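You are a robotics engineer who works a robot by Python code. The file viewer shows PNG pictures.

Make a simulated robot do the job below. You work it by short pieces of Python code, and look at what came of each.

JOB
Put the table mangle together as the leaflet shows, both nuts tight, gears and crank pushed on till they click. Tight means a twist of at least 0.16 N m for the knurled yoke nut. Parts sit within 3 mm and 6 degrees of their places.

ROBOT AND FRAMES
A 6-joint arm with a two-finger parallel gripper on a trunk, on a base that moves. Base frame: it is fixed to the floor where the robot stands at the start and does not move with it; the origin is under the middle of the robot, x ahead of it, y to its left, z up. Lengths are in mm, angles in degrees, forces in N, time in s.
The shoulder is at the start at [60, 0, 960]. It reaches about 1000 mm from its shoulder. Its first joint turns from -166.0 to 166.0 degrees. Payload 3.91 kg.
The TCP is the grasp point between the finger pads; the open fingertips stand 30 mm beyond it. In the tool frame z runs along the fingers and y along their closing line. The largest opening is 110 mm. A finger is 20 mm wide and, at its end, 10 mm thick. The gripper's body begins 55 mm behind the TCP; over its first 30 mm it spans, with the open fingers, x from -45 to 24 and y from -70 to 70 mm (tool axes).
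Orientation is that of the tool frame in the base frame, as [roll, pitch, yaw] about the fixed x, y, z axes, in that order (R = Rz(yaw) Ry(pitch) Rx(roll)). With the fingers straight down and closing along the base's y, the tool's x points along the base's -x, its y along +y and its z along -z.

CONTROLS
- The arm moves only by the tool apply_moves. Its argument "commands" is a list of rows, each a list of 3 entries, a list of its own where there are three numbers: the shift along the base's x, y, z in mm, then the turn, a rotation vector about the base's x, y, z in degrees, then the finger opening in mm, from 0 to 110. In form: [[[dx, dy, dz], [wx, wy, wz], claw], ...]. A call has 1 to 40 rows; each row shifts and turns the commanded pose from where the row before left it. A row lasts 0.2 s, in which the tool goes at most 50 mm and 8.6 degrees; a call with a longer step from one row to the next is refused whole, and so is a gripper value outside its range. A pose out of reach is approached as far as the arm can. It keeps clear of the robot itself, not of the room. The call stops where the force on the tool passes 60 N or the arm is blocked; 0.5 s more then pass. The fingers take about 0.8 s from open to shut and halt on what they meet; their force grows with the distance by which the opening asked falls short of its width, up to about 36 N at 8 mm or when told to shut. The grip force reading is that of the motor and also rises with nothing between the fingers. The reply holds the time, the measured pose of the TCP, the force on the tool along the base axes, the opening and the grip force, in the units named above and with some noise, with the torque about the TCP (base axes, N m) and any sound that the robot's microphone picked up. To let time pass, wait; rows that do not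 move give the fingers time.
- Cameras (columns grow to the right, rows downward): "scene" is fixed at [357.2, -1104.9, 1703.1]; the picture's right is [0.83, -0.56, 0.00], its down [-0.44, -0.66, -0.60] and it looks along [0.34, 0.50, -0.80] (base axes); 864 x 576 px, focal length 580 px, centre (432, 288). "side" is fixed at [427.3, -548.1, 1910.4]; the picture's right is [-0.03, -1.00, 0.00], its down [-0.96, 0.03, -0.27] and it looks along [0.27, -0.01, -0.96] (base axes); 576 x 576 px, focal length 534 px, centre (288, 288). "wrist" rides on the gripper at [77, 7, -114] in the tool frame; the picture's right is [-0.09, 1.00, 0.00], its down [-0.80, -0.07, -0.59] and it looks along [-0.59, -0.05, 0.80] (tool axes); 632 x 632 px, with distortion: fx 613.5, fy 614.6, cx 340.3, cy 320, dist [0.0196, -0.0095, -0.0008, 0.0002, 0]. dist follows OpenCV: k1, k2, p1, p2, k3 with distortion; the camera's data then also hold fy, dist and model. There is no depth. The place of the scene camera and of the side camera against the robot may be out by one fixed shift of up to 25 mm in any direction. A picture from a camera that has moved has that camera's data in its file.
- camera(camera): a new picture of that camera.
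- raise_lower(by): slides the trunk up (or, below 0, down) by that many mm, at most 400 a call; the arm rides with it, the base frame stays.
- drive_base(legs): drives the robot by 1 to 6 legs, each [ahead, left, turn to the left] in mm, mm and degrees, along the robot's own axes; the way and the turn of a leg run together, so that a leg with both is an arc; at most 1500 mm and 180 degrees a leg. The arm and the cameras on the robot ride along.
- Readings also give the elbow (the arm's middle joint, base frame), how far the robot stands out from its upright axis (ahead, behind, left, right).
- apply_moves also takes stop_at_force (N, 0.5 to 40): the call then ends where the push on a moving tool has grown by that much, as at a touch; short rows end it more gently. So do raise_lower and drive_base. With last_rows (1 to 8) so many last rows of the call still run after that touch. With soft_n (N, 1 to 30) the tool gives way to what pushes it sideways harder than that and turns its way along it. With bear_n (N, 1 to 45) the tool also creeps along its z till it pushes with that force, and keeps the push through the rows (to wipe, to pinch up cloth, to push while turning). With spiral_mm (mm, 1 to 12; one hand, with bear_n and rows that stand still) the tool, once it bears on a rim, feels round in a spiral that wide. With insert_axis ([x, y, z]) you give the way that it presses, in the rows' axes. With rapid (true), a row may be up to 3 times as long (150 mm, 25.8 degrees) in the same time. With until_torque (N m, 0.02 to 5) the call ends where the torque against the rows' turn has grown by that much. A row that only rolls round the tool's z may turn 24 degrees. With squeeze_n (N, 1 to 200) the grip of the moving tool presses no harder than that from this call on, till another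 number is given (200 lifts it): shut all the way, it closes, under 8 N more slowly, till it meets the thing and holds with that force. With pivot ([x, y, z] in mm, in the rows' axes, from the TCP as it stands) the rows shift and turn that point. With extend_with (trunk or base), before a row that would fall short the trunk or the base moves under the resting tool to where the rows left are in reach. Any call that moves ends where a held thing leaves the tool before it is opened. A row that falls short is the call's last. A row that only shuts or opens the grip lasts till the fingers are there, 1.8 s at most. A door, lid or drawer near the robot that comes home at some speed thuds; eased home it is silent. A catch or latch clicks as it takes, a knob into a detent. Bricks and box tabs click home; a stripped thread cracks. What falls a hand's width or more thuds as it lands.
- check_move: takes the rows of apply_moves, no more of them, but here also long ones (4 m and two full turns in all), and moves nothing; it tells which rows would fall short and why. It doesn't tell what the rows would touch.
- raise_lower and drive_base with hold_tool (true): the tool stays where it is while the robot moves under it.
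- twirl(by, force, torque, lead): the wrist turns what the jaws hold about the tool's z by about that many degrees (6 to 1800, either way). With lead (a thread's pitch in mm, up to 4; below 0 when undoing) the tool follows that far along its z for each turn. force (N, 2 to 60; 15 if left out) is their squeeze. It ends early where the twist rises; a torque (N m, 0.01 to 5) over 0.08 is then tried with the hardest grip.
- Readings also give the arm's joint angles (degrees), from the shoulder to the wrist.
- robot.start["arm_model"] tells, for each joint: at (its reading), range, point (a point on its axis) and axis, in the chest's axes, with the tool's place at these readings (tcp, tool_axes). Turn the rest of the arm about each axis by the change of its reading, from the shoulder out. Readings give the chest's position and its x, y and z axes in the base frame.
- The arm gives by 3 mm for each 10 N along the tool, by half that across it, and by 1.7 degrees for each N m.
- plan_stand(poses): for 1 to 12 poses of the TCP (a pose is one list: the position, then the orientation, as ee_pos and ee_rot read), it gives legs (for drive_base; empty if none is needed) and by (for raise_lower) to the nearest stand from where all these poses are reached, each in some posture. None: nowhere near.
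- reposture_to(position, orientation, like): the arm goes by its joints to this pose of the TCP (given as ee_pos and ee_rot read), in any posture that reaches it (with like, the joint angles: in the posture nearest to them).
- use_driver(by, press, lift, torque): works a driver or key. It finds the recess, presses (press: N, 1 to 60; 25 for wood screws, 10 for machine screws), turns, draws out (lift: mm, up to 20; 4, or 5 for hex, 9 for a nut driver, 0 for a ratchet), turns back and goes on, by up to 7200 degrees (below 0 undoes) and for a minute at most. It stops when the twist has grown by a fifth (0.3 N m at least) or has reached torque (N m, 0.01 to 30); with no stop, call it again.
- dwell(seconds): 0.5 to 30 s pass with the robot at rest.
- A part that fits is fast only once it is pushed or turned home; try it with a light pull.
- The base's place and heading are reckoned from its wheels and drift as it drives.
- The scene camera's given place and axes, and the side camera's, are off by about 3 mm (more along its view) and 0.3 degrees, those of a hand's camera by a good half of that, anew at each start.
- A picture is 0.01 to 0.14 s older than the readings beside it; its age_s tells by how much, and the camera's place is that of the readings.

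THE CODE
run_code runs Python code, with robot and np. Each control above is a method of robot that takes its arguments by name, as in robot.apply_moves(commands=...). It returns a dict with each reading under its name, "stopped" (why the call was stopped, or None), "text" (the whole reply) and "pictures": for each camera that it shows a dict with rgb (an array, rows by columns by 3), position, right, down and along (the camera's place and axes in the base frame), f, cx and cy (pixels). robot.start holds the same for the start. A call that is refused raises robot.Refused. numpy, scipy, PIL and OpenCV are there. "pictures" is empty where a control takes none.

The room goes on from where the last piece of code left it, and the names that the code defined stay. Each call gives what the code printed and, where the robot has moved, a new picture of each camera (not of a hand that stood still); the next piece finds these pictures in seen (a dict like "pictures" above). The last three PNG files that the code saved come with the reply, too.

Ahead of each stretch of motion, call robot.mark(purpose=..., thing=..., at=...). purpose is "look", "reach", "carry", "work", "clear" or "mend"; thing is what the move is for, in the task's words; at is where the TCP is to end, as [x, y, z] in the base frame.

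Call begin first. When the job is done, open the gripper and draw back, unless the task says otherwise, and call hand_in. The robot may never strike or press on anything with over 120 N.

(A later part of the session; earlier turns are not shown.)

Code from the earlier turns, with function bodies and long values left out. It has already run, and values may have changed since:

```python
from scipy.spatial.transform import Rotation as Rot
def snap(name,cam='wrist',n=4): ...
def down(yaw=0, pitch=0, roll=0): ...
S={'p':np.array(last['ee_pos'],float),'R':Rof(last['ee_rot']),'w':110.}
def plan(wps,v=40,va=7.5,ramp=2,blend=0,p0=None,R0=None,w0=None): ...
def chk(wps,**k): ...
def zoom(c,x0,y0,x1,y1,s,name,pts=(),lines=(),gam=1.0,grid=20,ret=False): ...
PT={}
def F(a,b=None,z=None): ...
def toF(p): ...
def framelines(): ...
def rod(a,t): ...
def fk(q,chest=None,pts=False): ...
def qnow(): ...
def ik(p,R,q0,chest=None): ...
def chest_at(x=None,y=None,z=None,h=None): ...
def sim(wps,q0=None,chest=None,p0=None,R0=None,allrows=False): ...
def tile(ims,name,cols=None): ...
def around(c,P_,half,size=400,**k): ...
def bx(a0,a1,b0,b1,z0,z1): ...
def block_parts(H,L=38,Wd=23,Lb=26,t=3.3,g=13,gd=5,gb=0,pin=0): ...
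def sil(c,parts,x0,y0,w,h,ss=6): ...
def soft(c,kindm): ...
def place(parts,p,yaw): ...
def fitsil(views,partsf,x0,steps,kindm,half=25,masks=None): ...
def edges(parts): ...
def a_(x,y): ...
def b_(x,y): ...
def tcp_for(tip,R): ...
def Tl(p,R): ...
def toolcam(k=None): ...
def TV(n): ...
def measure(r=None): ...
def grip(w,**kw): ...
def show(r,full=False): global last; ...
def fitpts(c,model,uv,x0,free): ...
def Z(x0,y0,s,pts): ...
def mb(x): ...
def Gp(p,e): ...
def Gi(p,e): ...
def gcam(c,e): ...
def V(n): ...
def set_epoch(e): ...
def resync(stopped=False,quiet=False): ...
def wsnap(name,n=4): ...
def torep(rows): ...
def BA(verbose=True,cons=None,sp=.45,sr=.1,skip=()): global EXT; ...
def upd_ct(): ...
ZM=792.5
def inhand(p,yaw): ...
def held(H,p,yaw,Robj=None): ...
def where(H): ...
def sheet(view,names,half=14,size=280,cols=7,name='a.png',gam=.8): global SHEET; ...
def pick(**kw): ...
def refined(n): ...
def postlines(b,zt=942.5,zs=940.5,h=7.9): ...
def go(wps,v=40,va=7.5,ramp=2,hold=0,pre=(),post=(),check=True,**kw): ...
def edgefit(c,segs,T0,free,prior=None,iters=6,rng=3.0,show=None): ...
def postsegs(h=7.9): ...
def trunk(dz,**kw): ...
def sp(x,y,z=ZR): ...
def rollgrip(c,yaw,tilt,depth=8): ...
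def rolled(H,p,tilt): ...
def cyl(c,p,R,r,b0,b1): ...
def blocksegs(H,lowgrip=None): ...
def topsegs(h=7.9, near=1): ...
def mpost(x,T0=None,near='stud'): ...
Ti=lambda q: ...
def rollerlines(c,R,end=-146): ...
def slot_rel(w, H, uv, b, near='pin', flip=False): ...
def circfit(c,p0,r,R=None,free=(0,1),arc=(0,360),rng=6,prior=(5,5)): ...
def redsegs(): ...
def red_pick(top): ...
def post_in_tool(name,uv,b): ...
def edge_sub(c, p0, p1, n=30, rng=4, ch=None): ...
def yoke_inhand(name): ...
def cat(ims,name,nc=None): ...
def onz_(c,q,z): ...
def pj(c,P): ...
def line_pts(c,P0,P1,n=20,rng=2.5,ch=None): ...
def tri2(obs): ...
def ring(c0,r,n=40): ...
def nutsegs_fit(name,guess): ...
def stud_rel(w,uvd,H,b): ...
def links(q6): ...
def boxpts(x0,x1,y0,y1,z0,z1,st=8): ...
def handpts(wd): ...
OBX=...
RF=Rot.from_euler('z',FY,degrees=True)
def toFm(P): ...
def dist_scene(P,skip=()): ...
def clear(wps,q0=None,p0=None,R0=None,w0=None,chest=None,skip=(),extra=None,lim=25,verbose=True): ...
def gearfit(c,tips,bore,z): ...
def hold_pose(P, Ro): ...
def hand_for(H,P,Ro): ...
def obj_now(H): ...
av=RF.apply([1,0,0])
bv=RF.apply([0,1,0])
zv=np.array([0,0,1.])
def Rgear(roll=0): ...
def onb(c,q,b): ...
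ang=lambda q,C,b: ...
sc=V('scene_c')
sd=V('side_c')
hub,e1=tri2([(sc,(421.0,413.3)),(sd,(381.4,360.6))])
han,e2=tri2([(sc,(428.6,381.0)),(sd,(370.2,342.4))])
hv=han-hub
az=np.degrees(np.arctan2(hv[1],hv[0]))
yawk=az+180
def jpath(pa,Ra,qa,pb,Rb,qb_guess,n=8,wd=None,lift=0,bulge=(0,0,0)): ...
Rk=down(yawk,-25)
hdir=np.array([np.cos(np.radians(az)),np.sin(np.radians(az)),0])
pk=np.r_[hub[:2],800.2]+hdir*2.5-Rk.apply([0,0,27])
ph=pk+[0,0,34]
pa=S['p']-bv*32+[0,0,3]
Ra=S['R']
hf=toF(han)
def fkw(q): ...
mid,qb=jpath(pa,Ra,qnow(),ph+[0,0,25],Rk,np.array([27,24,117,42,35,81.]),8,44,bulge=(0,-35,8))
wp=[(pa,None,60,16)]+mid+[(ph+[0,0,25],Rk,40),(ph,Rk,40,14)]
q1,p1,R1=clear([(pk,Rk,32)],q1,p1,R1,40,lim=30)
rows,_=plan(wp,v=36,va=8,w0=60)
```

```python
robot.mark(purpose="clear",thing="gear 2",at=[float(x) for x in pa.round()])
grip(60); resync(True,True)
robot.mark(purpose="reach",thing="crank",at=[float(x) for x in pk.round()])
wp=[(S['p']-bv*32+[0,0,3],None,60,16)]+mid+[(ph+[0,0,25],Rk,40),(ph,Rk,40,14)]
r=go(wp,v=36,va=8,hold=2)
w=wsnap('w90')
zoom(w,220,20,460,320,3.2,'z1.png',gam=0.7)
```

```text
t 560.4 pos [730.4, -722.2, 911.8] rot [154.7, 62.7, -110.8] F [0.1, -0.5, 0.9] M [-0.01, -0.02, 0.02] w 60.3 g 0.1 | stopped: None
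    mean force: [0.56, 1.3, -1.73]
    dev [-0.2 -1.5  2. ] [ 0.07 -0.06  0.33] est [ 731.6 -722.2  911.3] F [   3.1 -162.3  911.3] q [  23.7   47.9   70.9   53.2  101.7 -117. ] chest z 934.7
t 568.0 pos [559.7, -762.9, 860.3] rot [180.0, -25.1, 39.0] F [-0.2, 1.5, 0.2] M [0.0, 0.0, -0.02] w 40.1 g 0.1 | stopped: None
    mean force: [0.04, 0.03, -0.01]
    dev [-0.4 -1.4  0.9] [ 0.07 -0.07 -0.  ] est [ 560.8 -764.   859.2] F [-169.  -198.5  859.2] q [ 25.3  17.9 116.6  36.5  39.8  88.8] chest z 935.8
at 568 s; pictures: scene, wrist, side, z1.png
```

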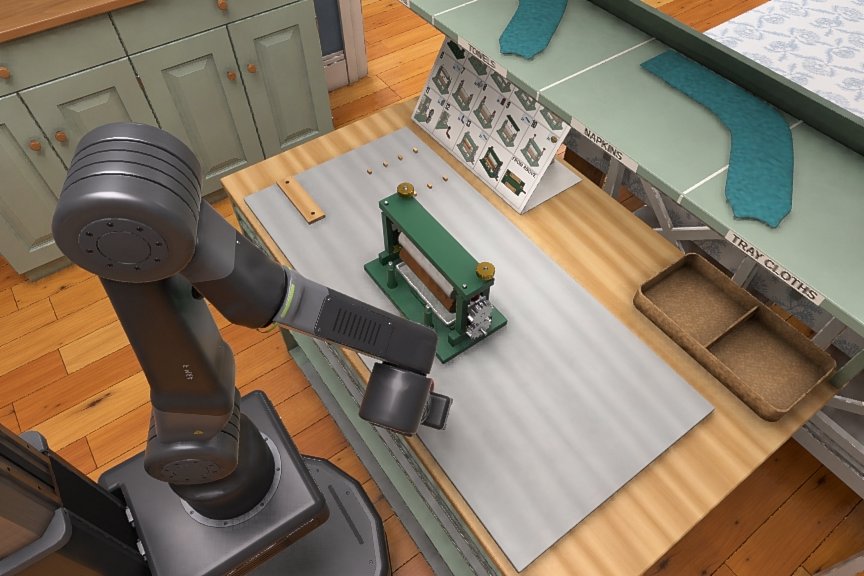

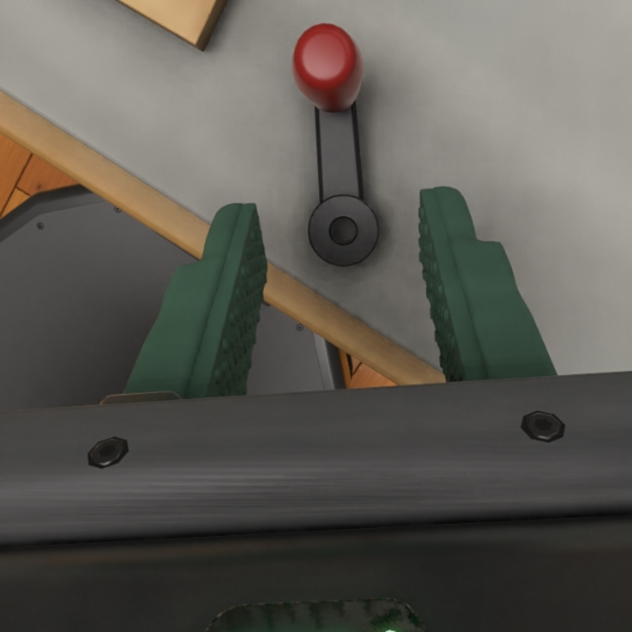

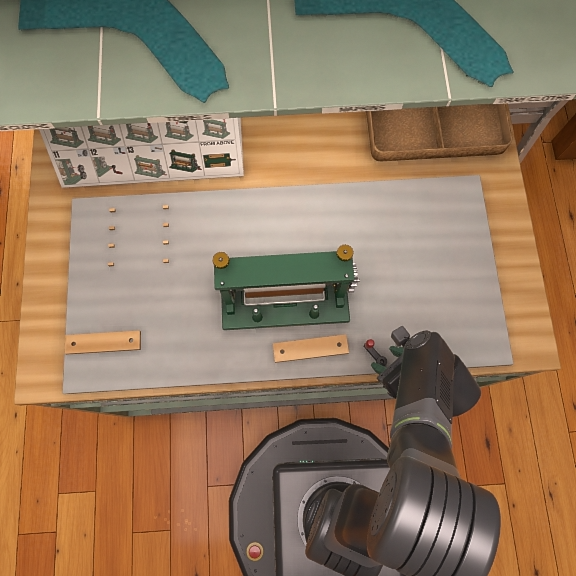

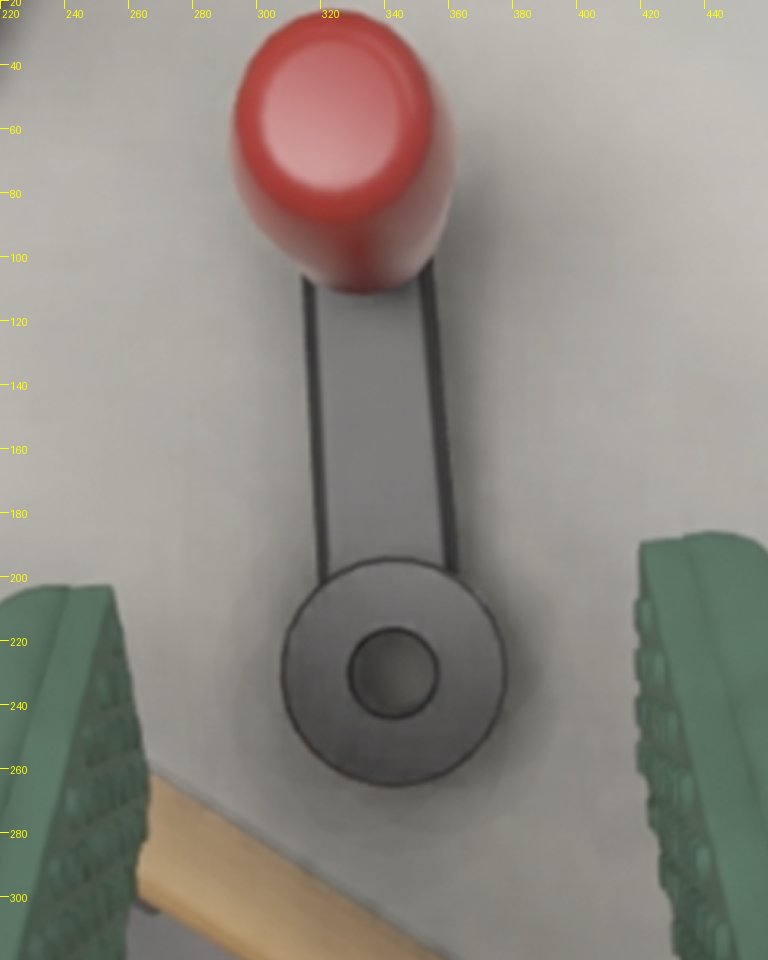

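```python
Hb=onz_(w,(343.0,230.2),806.0); print(Hb,np.linalg.norm(onz_(w,(307.7,230),806)-onz_(w,(378.4,230),806)),np.linalg.norm(onz_(w,(328.8,230),806)-onz_(w,(357.3,230),806)))
eL=edge_sub(w,(314.5,110),(319,196),10,2.2); eR=edge_sub(w,(355.6,105),(363,194),10,2.2)
azs=[]
for e in (eL,eR):
    P=np.array([onz_(w,q,799) for q in e]); u=np.linalg.svd(P-P.mean(0))[2][0]; u*=np.sign(u[0]); azs.append(np.degrees(np.arctan2(u[1],u[0])))
Ht=onz_(w,(323.3,56),844); print(azs,Ht,np.degrees(np.arctan2(*(Ht-Hb)[1::-1])),np.hypot(*(Ht-Hb)[:2]))
az=np.mean(azs); yawk=az+180
Rk=down(yawk,-25); hdir=np.array([np.cos(np.radians(az)),np.sin(np.radians(az)),0])
pk=np.r_[Hb[:2],800.4]+hdir*2.3-Rk.apply([0,0,27])
r=go([(pk+[0,0,9],Rk,36,11),(pk,Rk,32,5)],ramp=1,va=5,hold=1,stop_at_force=8)
w=wsnap('w91')
grip(0)
w=wsnap('w92')
cat([zoom(V('w91'),250,0,430,320,3,'t.png',gam=0.7,ret=True),zoom(w,250,0,430,320,3,'t.png',gam=0.7,ret=True)],'z1.png')
```

```text
[ 568.98737353 -756.62310034  806.        ] 21.60274503048321 8.708724573272168
[np.float64(37.13474322367136), np.float64(39.96301021333385)] [ 601.60342924 -730.37736829  844.        ] 38.82319852034132 41.864609642559614
t 569.9 pos [561.4, -762.2, 822.5] rot [-179.8, -25.2, 38.6] F [0.1, -0.1, 0.4] M [-0.01, -0.05, 0.02] w 31.5 g 0.1 | stopped: None
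    dev [-0.1 -0.7 -1.9] [ 0.24 -0.03  0.14] est [ 561.8 -762.7  823.8] F [-167.9 -197.2  823.8] q [ 25.9  23.9 117.5  42.3  34.7  81.5] chest z 935.8
t 570.6 pos [561.9, -762.7, 822.2] rot [-179.8, -25.2, 38.6] F [0.0, 0.3, 1.0] M [-0.05, -0.01, 0.01] w 20.9 g 35.5 | stopped: None
    mean force: [0.1, -0.57, 0.13]
    dev [ 0.4 -1.  -1.6] [ 0.15 -0.01  0.09] est [ 562.1 -763.1  823.4] F [-167.7 -197.6  823.4] q [ 25.9  24.  117.4  42.3  34.7  81.5] chest z 935.8
at 571 s; pictures: scene, wrist, side, z1.png
```

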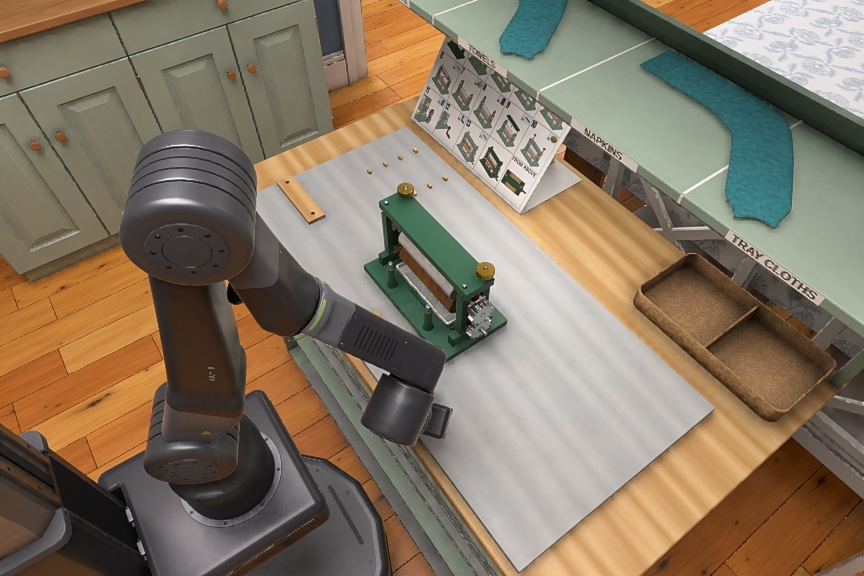

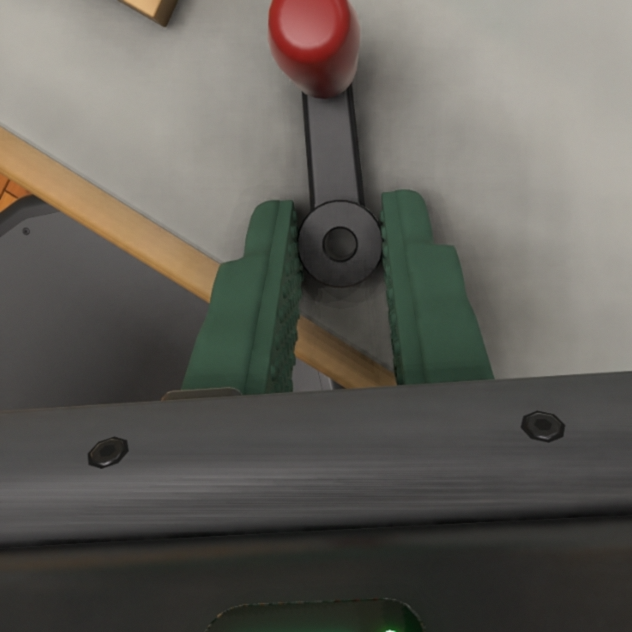

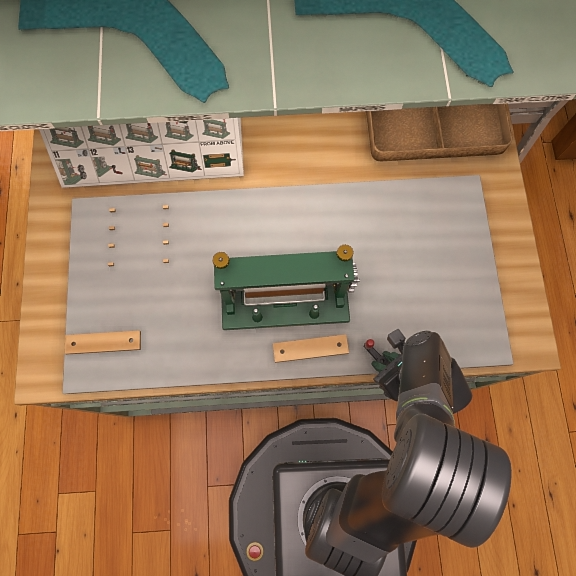

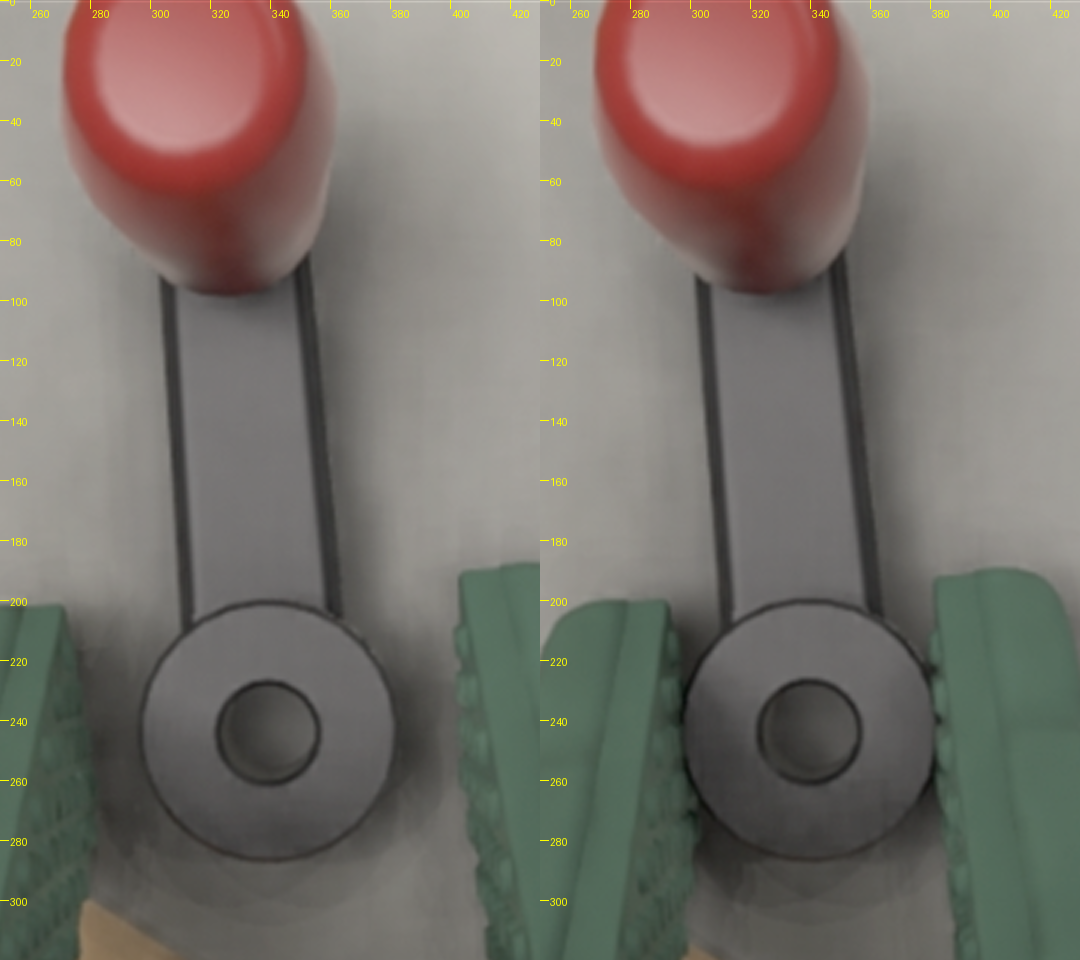

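```python
Hb=onz_(w,(339.8,243.8),806.0); Ht=onz_(w,(307.3,20.5),844); az2=np.degrees(np.arctan2(*(Ht-Hb)[1::-1])); print(Hb,az2)
HC=hold_pose(Hb,Rot.from_euler('z',az2,degrees=True)); print(HC[0],HC[1].as_euler('xyz',degrees=True))
cp=np.r_[boxpts(-11,11,-11,11,-13.6,0,5),boxpts(11,50,-6.5,6.5,-13.6,-6,5),boxpts(33,51,-9,9,-6,38,6)]
cp=HC[1].apply(cp)+HC[0]
OBX.pop('handle',None)
pq,Rq=hand_for(HC,F(2.0,-178.6,855.9),Rgear(0)); print(pq)
p=S['p'].copy(); pa=p+[0,0,40]; pb=pq-bv*22+[0,0,8]
mid,qb=jpath(pa,S['R'],qnow(),pb,Rq,np.array([28,52,71,53,98,-133.]),8,None,bulge=(0,-35,22))
wp=[(p+[0,0,15],None,None,12),(pa,None,None)]+mid+[(pb,Rq,None),(pq,Rq,None,10)]
clear(wp,w0=21,extra=cp,lim=35); print(qb)
```

```text
[ 569.35127145 -756.89225097  806.        ] 39.58575534334387
[ 1.27177104 -0.24223854 19.7988943 ] [-179.70072256  -25.12738805   -1.02112618]
[ 731.51636776 -755.86422368  865.4623927 ]
  held-shaftlo 7 row 61/62 at [ 732. -756.  865.]
  tip-shaftlo 8 row 61/62 at [ 732. -756.  865.]
  tip-mat 12 row 0/62 at [ 562. -763.  836.]
  held-mat 12 row 0/62 at [ 562. -763.  836.]
  tip-gearlo 22 row 61/62 at [ 732. -756.  865.]
  cam-mat 22 row 61/62 at [ 732. -756.  865.]
  held-gearlo 22 row 61/62 at [ 732. -756.  865.]
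  held-gearhi 24 row 61/62 at [ 732. -756.  865.]
  tip-gearhi 26 row 61/62 at [ 732. -756.  865.]
  held-base 31 row 61/62 at [ 732. -756.  865.]
  finger-shaftlo 32 row 61/62 at [ 732. -756.  865.]
  finger-mat 35 row 0/62 at [ 562. -763.  836.]
  q end [  28.   53.   70.   53.   98. -132.] min [  25.   17.   68.   36.   36. -132.] max [ 33.  53. 117.  53. 100.  90.] min|J6| 36 maxstep 4.7
[  29.3952152    53.15144837   68.03200411   52.01952635  100.33581991 -130.82040342]
at 571 s; pictures: none, as the robot has not moved
```

```python
robot.mark(purpose="carry",thing="crank",at=[float(x) for x in pq.round()])
r=go(wp,v=36,va=8,hold=2)
w=wsnap('w93')
print(toF(obj_now(HC)[0]))
zoom(w,230,0,450,340,3,'z1.png',gam=0.6)
zoom(w,305,208,375,278,12,'z2.png',gam=0.5)
```

```text
t 578.5 pos [729.3, -754.3, 865.7] rot [177.8, 65.1, -90.5] F [-0.4, 0.0, -0.7] M [-0.01, -0.02, 0.02] w 20.9 g 36.0 | stopped: None
    mean force: [0.05, 0.3, -0.46]
    dev [-0.6  1.1  0.2] [ 0.2  -0.02 -0.28] est [ 731.2 -755.3  865.6] F [   1.6 -195.4  865.6] q [  27.5   52.4   71.4   53.1   97.5 -131.9] chest z 936.2
[   1.74574014 -177.9830003   856.05760251]
at 579 s; pictures: scene, wrist, side, z1.png, z2.png
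```

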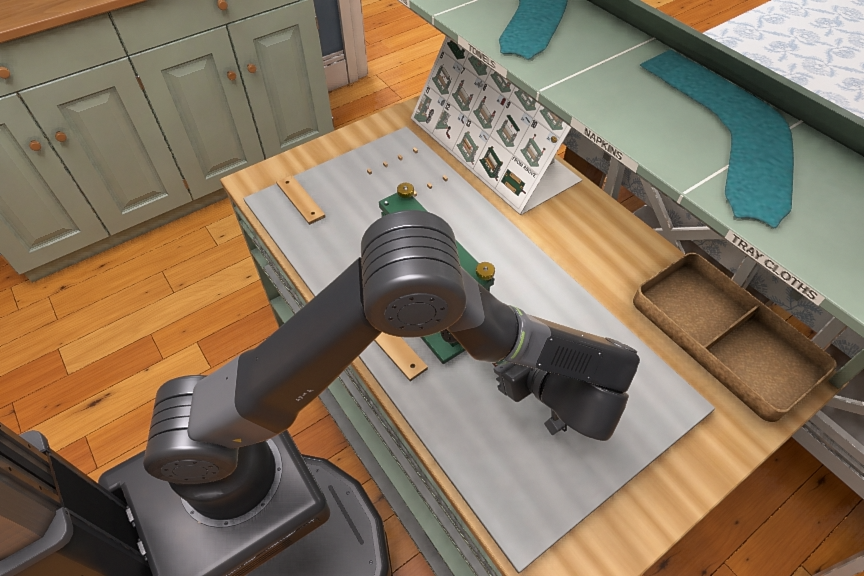

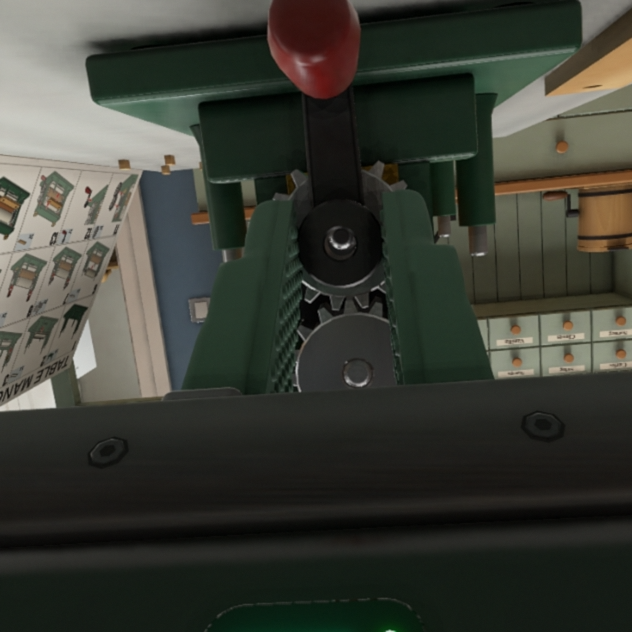

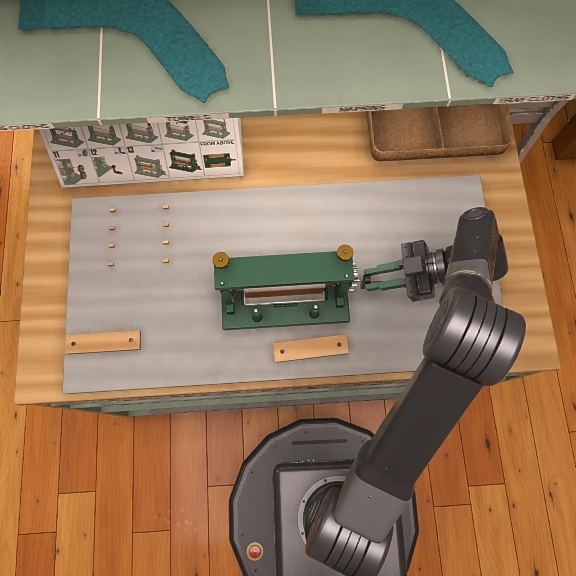

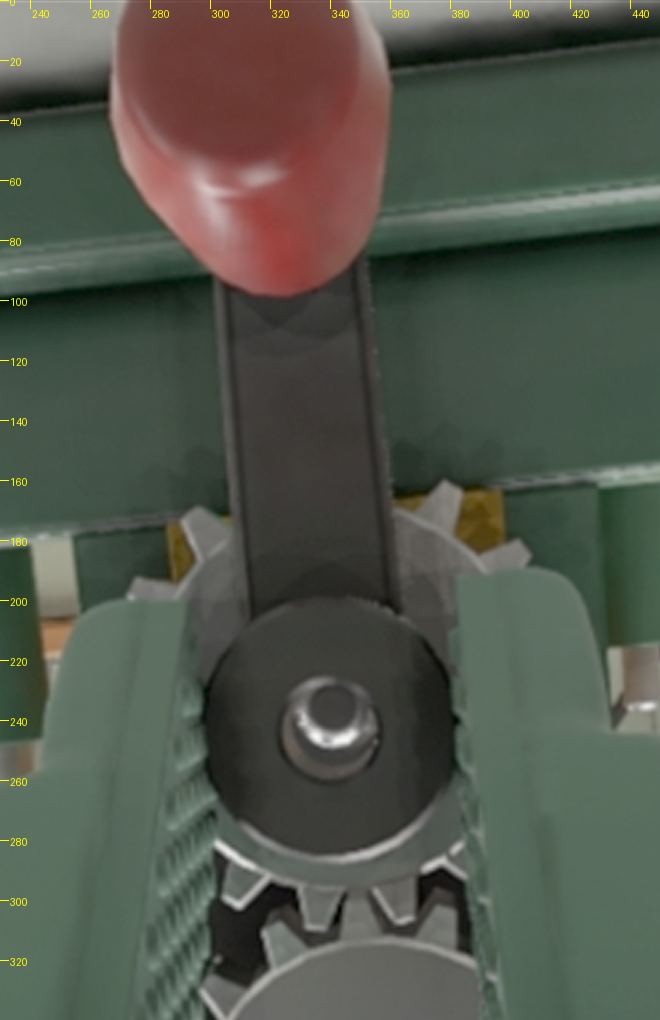

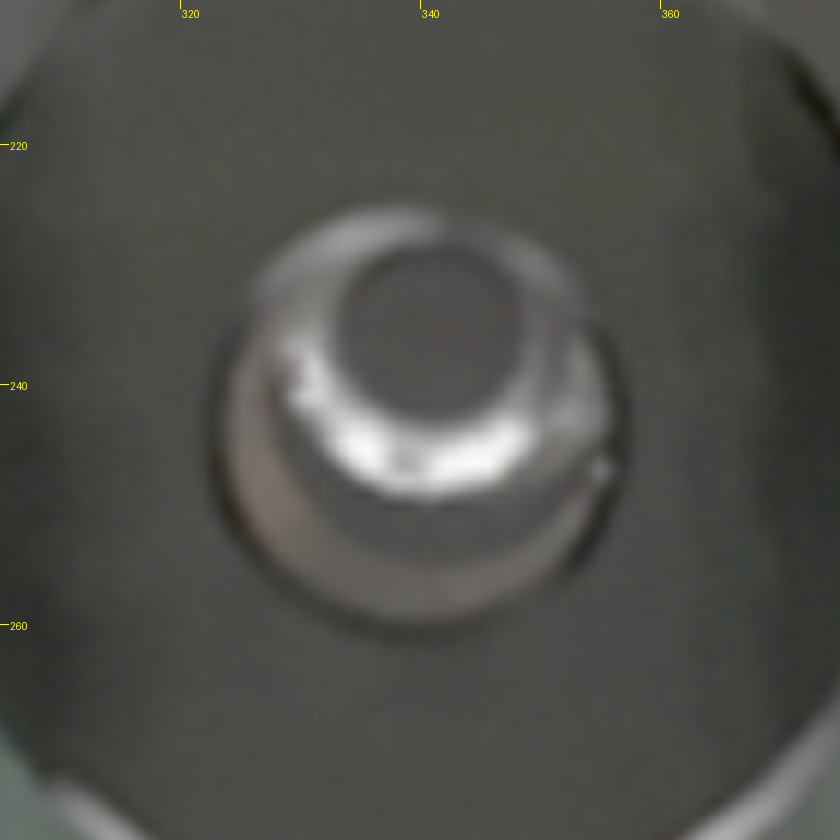

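```python
P,Ro=obj_now(HC); Pf=toF(P); axf=RF.inv().apply(Ro.apply([0,0,-1]))
B=onb(w,(339.8,243.5),Pf[1]); T=onb(w,(340.9,235.6),-158); e=T-B-axf*(-158-Pf[1]); print(B,T,e, 'upper',onb(w,(357.3,373),-142.5))
robot.mark(purpose="work",thing="crank",at=[float(x) for x in (S['p']+bv*20).round()])
p0=S['p'].copy(); d=av*e[0]*0.9+zv*e[2]*0.85
r=go([(p0+d+bv*3,None,None,2),(p0+d+bv*12,None,None,2)],ramp=0,stop_at_force=8)
Pf=toF(obj_now(HC)[0]); print('hub',Pf)
if not r['stopped'] and abs(r['wrist_force'][1])<5:
    r=go([(S['p']+bv*17.5,None,None,2)],ramp=0,stop_at_force=25)
    print('hub',toF(obj_now(HC)[0]))
w=wsnap('w94')
zoom(w,230,0,450,340,3,'z1.png',gam=0.6)
zoom(w,305,208,375,278,12,'z2.png',gam=0.5)
```

```text
[   1.7480648  -177.9830003   855.98231748] [   2.30947578 -158.          855.27937909] [ 0.49372562  0.00017404 -0.75166518] upper [   2.05134989 -142.5         899.98976654]
t 580.1 pos [730.0, -745.7, 864.6] rot [177.7, 65.1, -90.3] F [-1.4, -2.4, 0.7] M [0.01, 0.01, 0.04] w 20.9 g 36.2 | stopped: None
    dev [-0.2 -2.6 -0.4] [ 0.21  0.02 -0.01] est [ 731.3 -745.   864.7] F [   2.  -185.1  864.7] q [  26.6   52.2   72.    53.6   96.7 -131.9] chest z 936.2
hub [   2.15993156 -167.71631979  855.1811465 ]
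t 582.1 pos [730.1, -730.8, 865.1] rot [177.7, 64.9, -90.4] F [-3.7, -11.1, 1.0] M [0.0, 0.02, 0.1] w 20.9 g 36.0 | stopped: None
    heard: snap
    dev [ 0.7 -4.8  0.6] [-0.07  0.06  0.02] est [ 731.5 -731.6  865.4] F [   2.6 -171.7  865.4] q [  25.3   51.4   73.4   54.1   95.4 -131.7] chest z 936.1
hub [   2.78341726 -154.32396936  855.80656635]
at 582 s; pictures: scene, wrist, side, z1.png, z2.png
```

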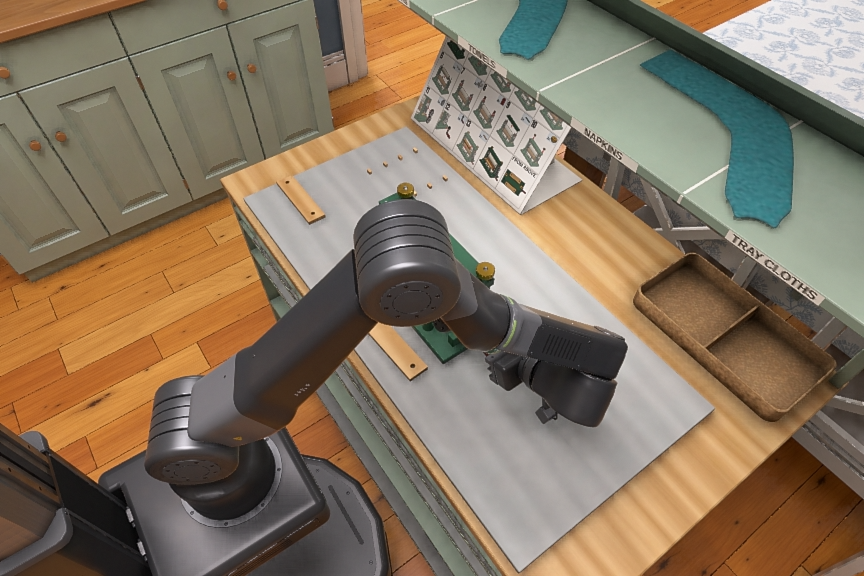

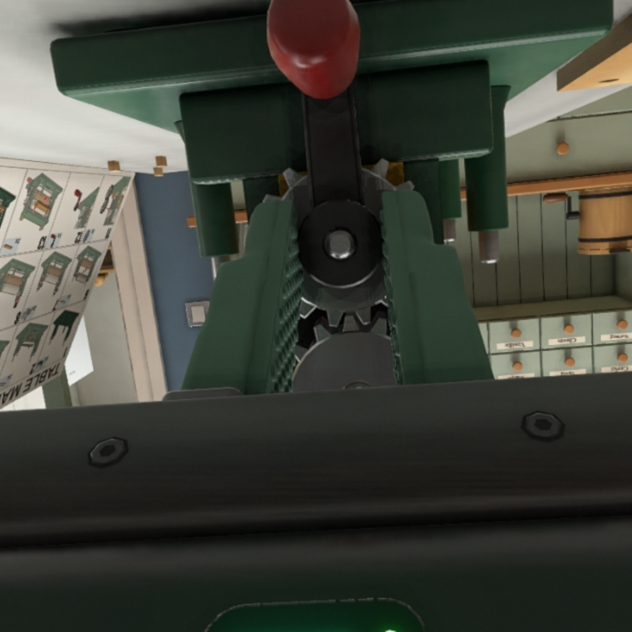

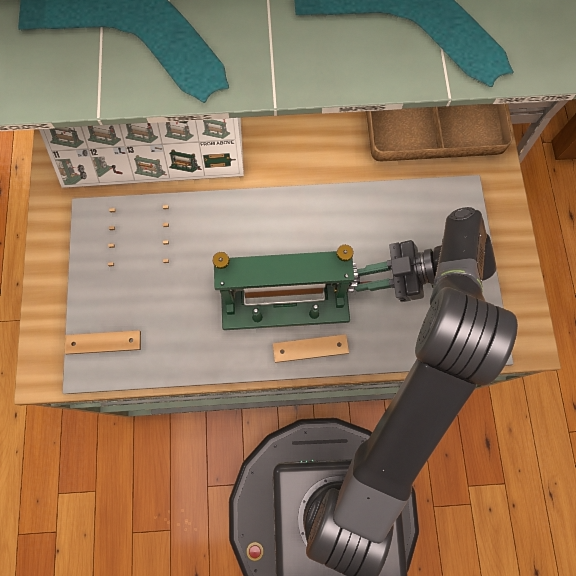

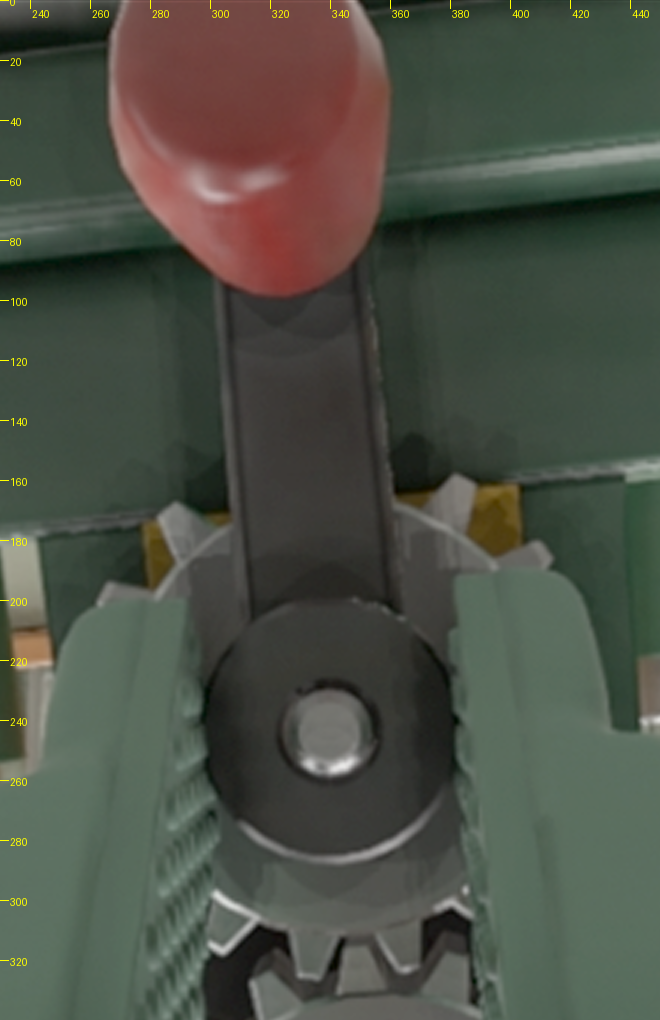

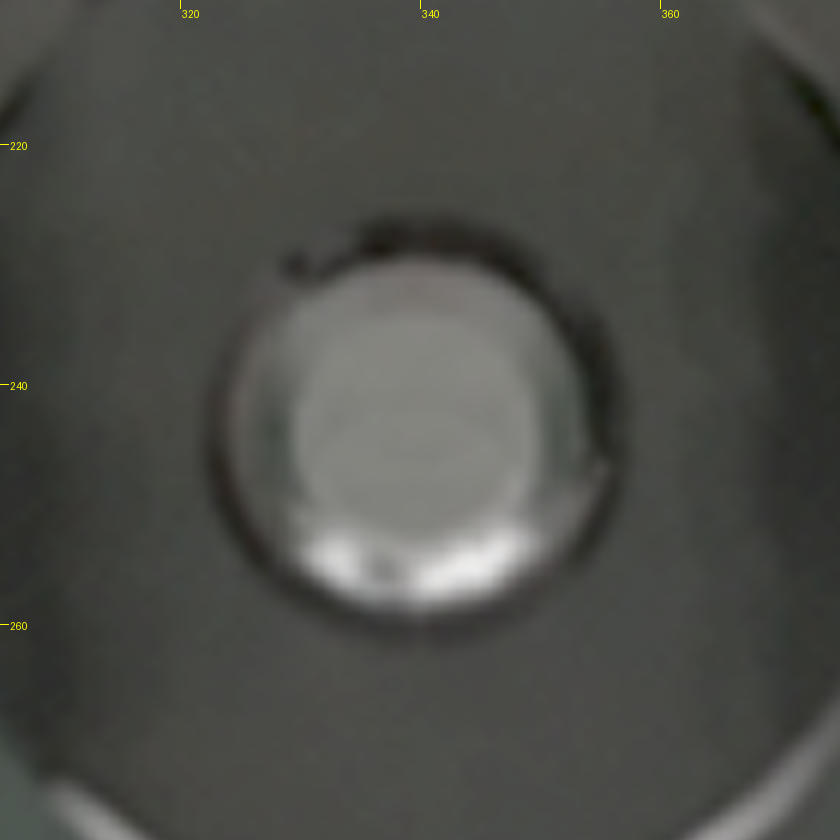

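```python
p0=S['p'].copy()
r=go([(p0-bv*8.2,None,None,3)],ramp=0,hold=2)
print(toF(obj_now(HC)[0]))
snap('side_b','side',6); snap('scene_b','scene',6)
sc=V('scene_b'); sd=V('side_b')
for k in ('bdA_L','bdA_R','bdB_L','bdB_R'): print(k,np.round(PT[k],1))
cat([zoom(sd,265,325,360,370,7,'t.png',ret=True),zoom(sd,55,320,150,365,7,'t.png',ret=True),zoom(sc,350,305,445,385,7,'t.png',ret=True),zoom(sc,255,160,350,240,7,'t.png',ret=True)],'z1.png',2)
zoom(V('w89'),380,0,520,170,6,'z2.png',gam=0.6)
```

```text
t 583.2 pos [730.3, -730.8, 865.0] rot [177.3, 64.9, -90.6] F [-3.2, 0.6, 0.5] M [-0.08, 0.02, 0.07] w 20.9 g 36.1 | stopped: None
    mean force: [-3.2, 1.2, -0.41]
    dev [-0.1  8.2 -0.1] [0.02 0.13 0.1 ] est [ 731.6 -731.6  865.3] F [   2.8 -171.7  865.3] q [  25.5   51.5   73.3   54.    95.6 -131.6] chest z 936.4
[   2.88977485 -154.33453398  855.75450745]
bdA_L [ 595.  -552.   802.6]
bdA_R [ 605.9 -671.4  802.5]
bdB_L [ 624.5 -116.1  802.5]
bdB_R [ 628.5 -235.7  802.5]
at 583 s; pictures: scene, wrist, side, z1.png, z2.png
```

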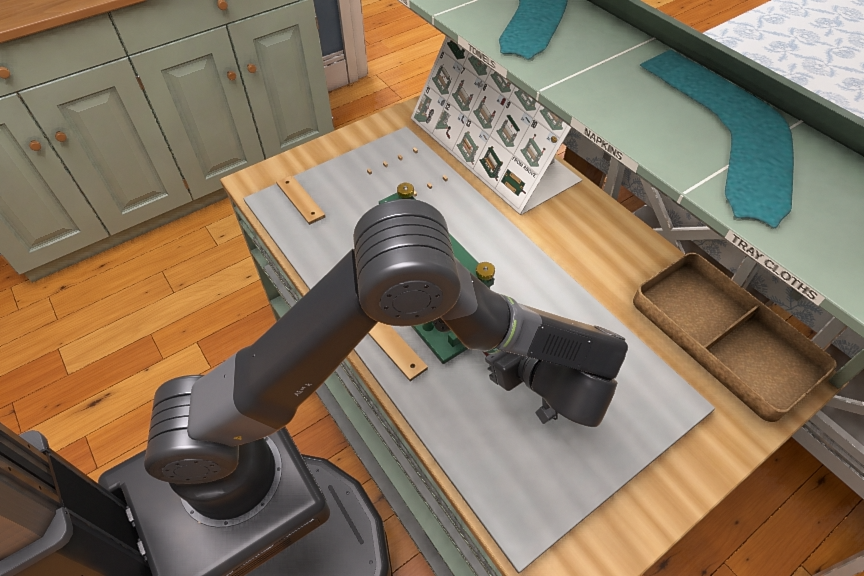

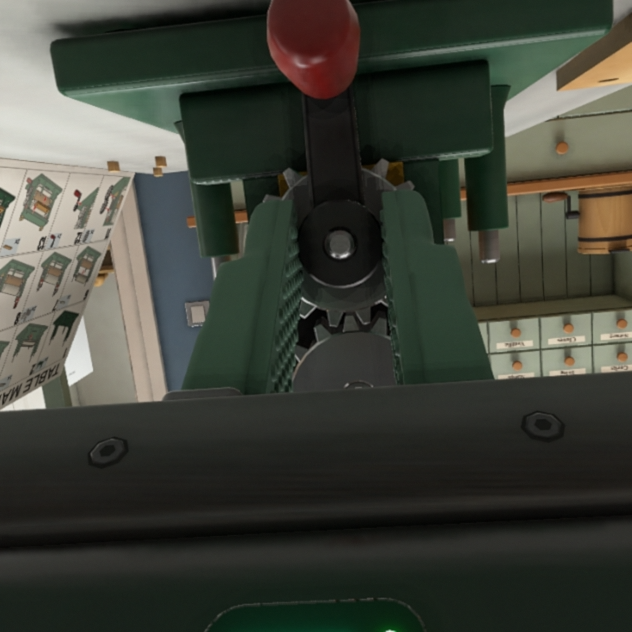

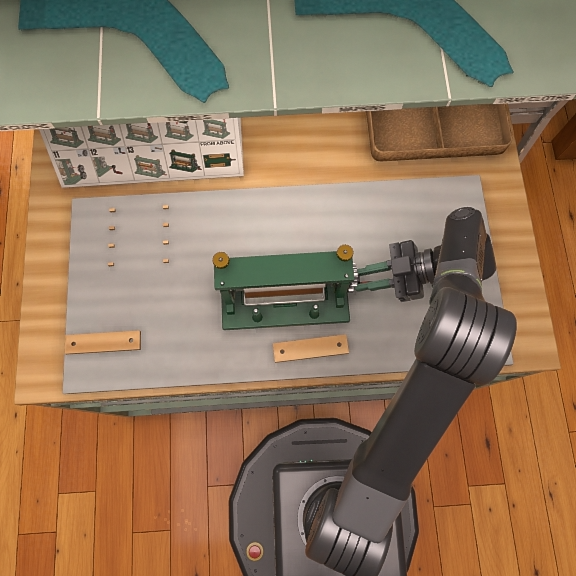

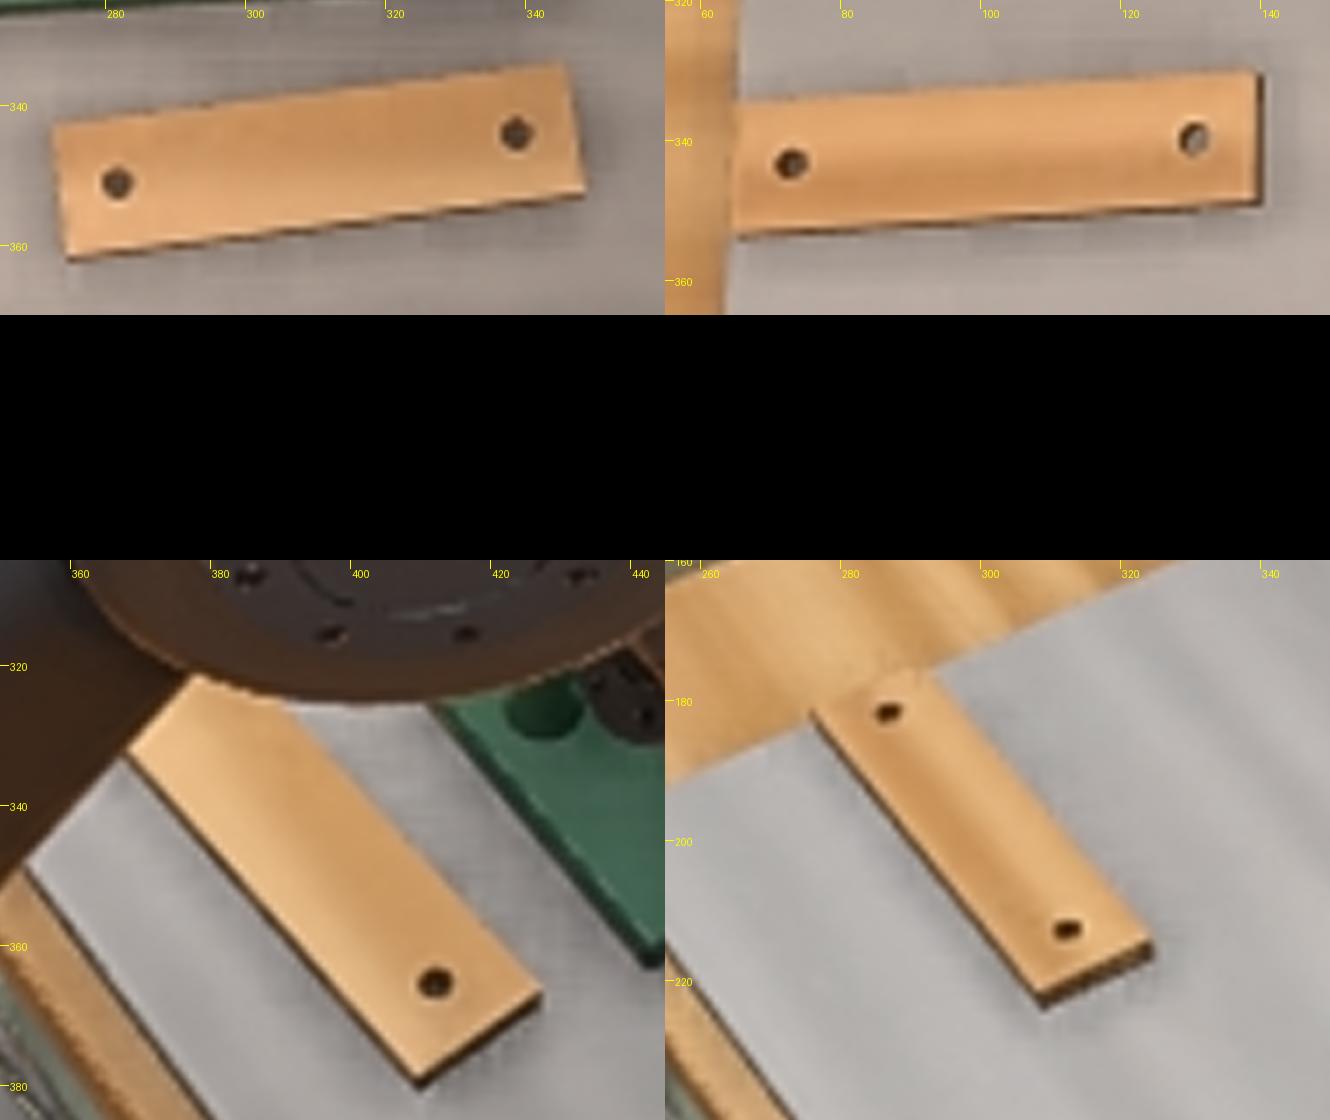

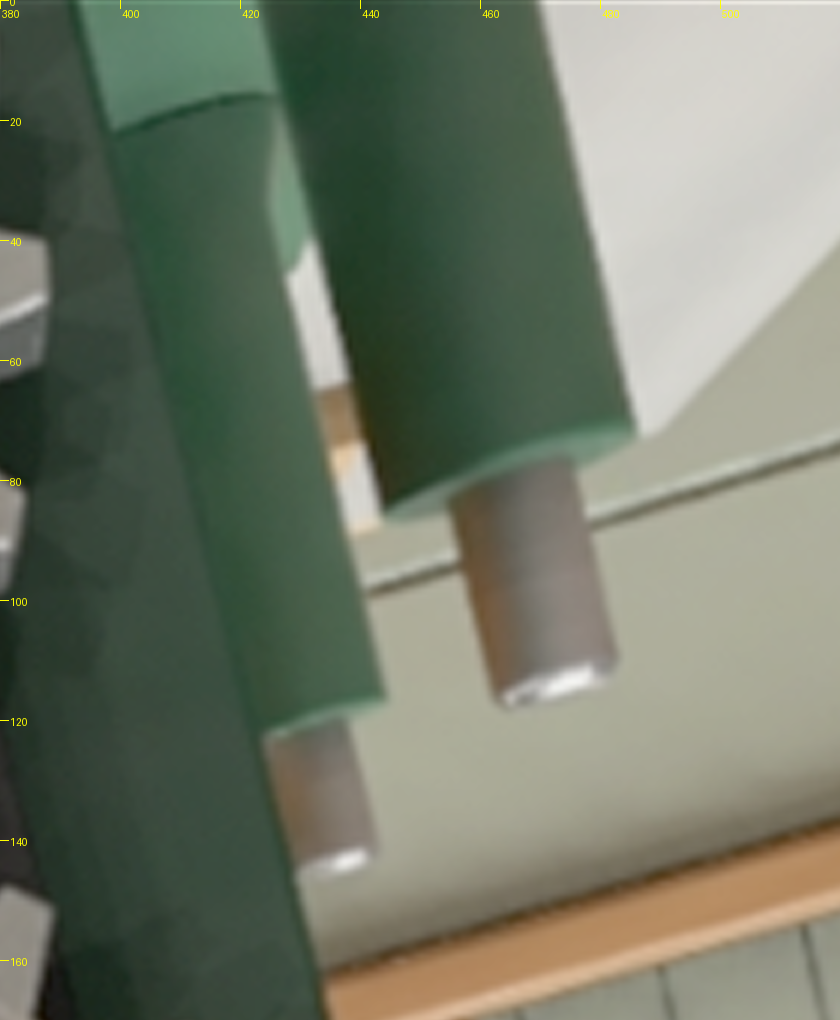

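```python
r=go([(S['p']-bv*2.2,None,None,1.2)],ramp=0,hold=2)
print(toF(obj_now(HC)[0]))
OBX['crank']=(-11,11,-156,-142,805,868); OBX['handle']=(-9,9,-194,-150,805,824); OBX.pop('shaftlo',None)
def board_grasp(hN,hF,side,alpha,xn=42.0,ztop=802.5):
    """hN near hole, hF far hole; side=-1 front, +1 rear"""
    u=np.array(hF)-np.array(hN); u[2]=0; u/=np.linalg.norm(u); yaw=np.degrees(np.arctan2(u[1],u[0]))
    R=Rot.from_rotvec(u*side*alpha,degrees=True)*down(yaw)
    c=np.array(hN)+u*xn; c[2]=ZM+5.3
    # tip-plane centre lies 0.7+(10+20)*sin(alpha) over the mat
    zt=ZM+0.8+30*np.sin(np.radians(alpha)); tz=R.apply([0,0,1]); s=(c[2]-zt)/(-tz[2])
    return c+tz*s-tz*30,R,yaw
pk,Rk,yw=board_grasp(PT['bdA_R'],PT['bdA_L'],-1,5); print(pk,yw)
ph=pk+[0,0,36]
pa=S['p']-bv*28+[0,0,8]
mid,qb=jpath(pa,S['R'],qnow(),ph+[0,-10,30],Rk,np.array([0,20,110,0,50,-95.]),6,52,bulge=(-45,-40,22))
wp=[(pa,None,34,16)]+mid+[(ph+[0,-10,30],Rk,56),(ph,Rk,56,16)]
q1,p1,R1=clear(wp,w0=34,lim=35)
q1,p1,R1=clear([(pk,Rk,50)],q1,p1,R1,56,lim=30)
```

```text
t 584.1 pos [730.4, -733.3, 864.5] rot [177.5, 65.1, -90.4] F [-1.8, 2.6, 2.5] M [0.03, 0.02, 0.05] w 20.9 g 36.0 | stopped: None
    mean force: [-2.26, 3.75, 3.58]
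    dev [-0.4  0.  -0.3] [ 0.22 -0.02  0.02] est [ 731.5 -733.8  865.1] F [   2.6 -173.9  865.1] q [  25.7   51.7   73.    54.    95.9 -131.7] chest z 936.4
[   2.6477463  -156.47452098  855.63131221]
[ 599.62355003 -629.76821398  825.80051323] 95.22048197539851
  tip-crank 4 row 0/23 at [ 732. -749.  869.]
  tip-gearlo 15 row 0/23 at [ 732. -749.  869.]
  tip-gearhi 18 row 0/23 at [ 732. -749.  869.]
  finger-peg-1-1 21 row 22/23 at [ 600. -630.  862.]
  tip-base 24 row 22/23 at [ 600. -630.  862.]
  tip-peg-1-1 24 row 22/23 at [ 600. -630.  862.]
  tip-handle 25 row 0/23 at [ 732. -749.  869.]
  cam-mat 26 row 0/23 at [ 732. -749.  869.]
  finger-crank 26 row 0/23 at [ 732. -749.  869.]
  tip-colR 31 row 0/23 at [ 732. -749.  869.]
  body-yoke 34 row 15/23 at [ 604. -707.  904.]
  q end [-15.  20. 116.  -1.  39. -78.] min [ -15.   16.   70.   -1.   39. -131.] max [ 28.  52. 116.  53.  99. -78.] min|J6| 39 maxstep 5.1
  tip-mat 0 row 2/3 at [ 600. -630.  826.]
  tip-base 13 row 1/3 at [ 600. -630.  838.]
  finger-base 14 row 2/3 at [ 600. -630.  826.]
  body-peg-1-1 20 row 2/3 at [ 600. -630.  826.]
  finger-peg-1-1 22 row 0/3 at [ 600. -630.  850.]
  finger-mat 25 row 2/3 at [ 600. -630.  826.]
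  tip-peg-1-1 25 row 0/3 at [ 600. -630.  850.]
  q end [-15.  25. 118.  -2.  32. -78.] min [-15.  22. 117.  -2.  32. -78.] max [-15.  25. 118.  -2.  37. -78.] min|J6| 32 maxstep 2.4
at 584 s; pictures: scene, wrist, side
```

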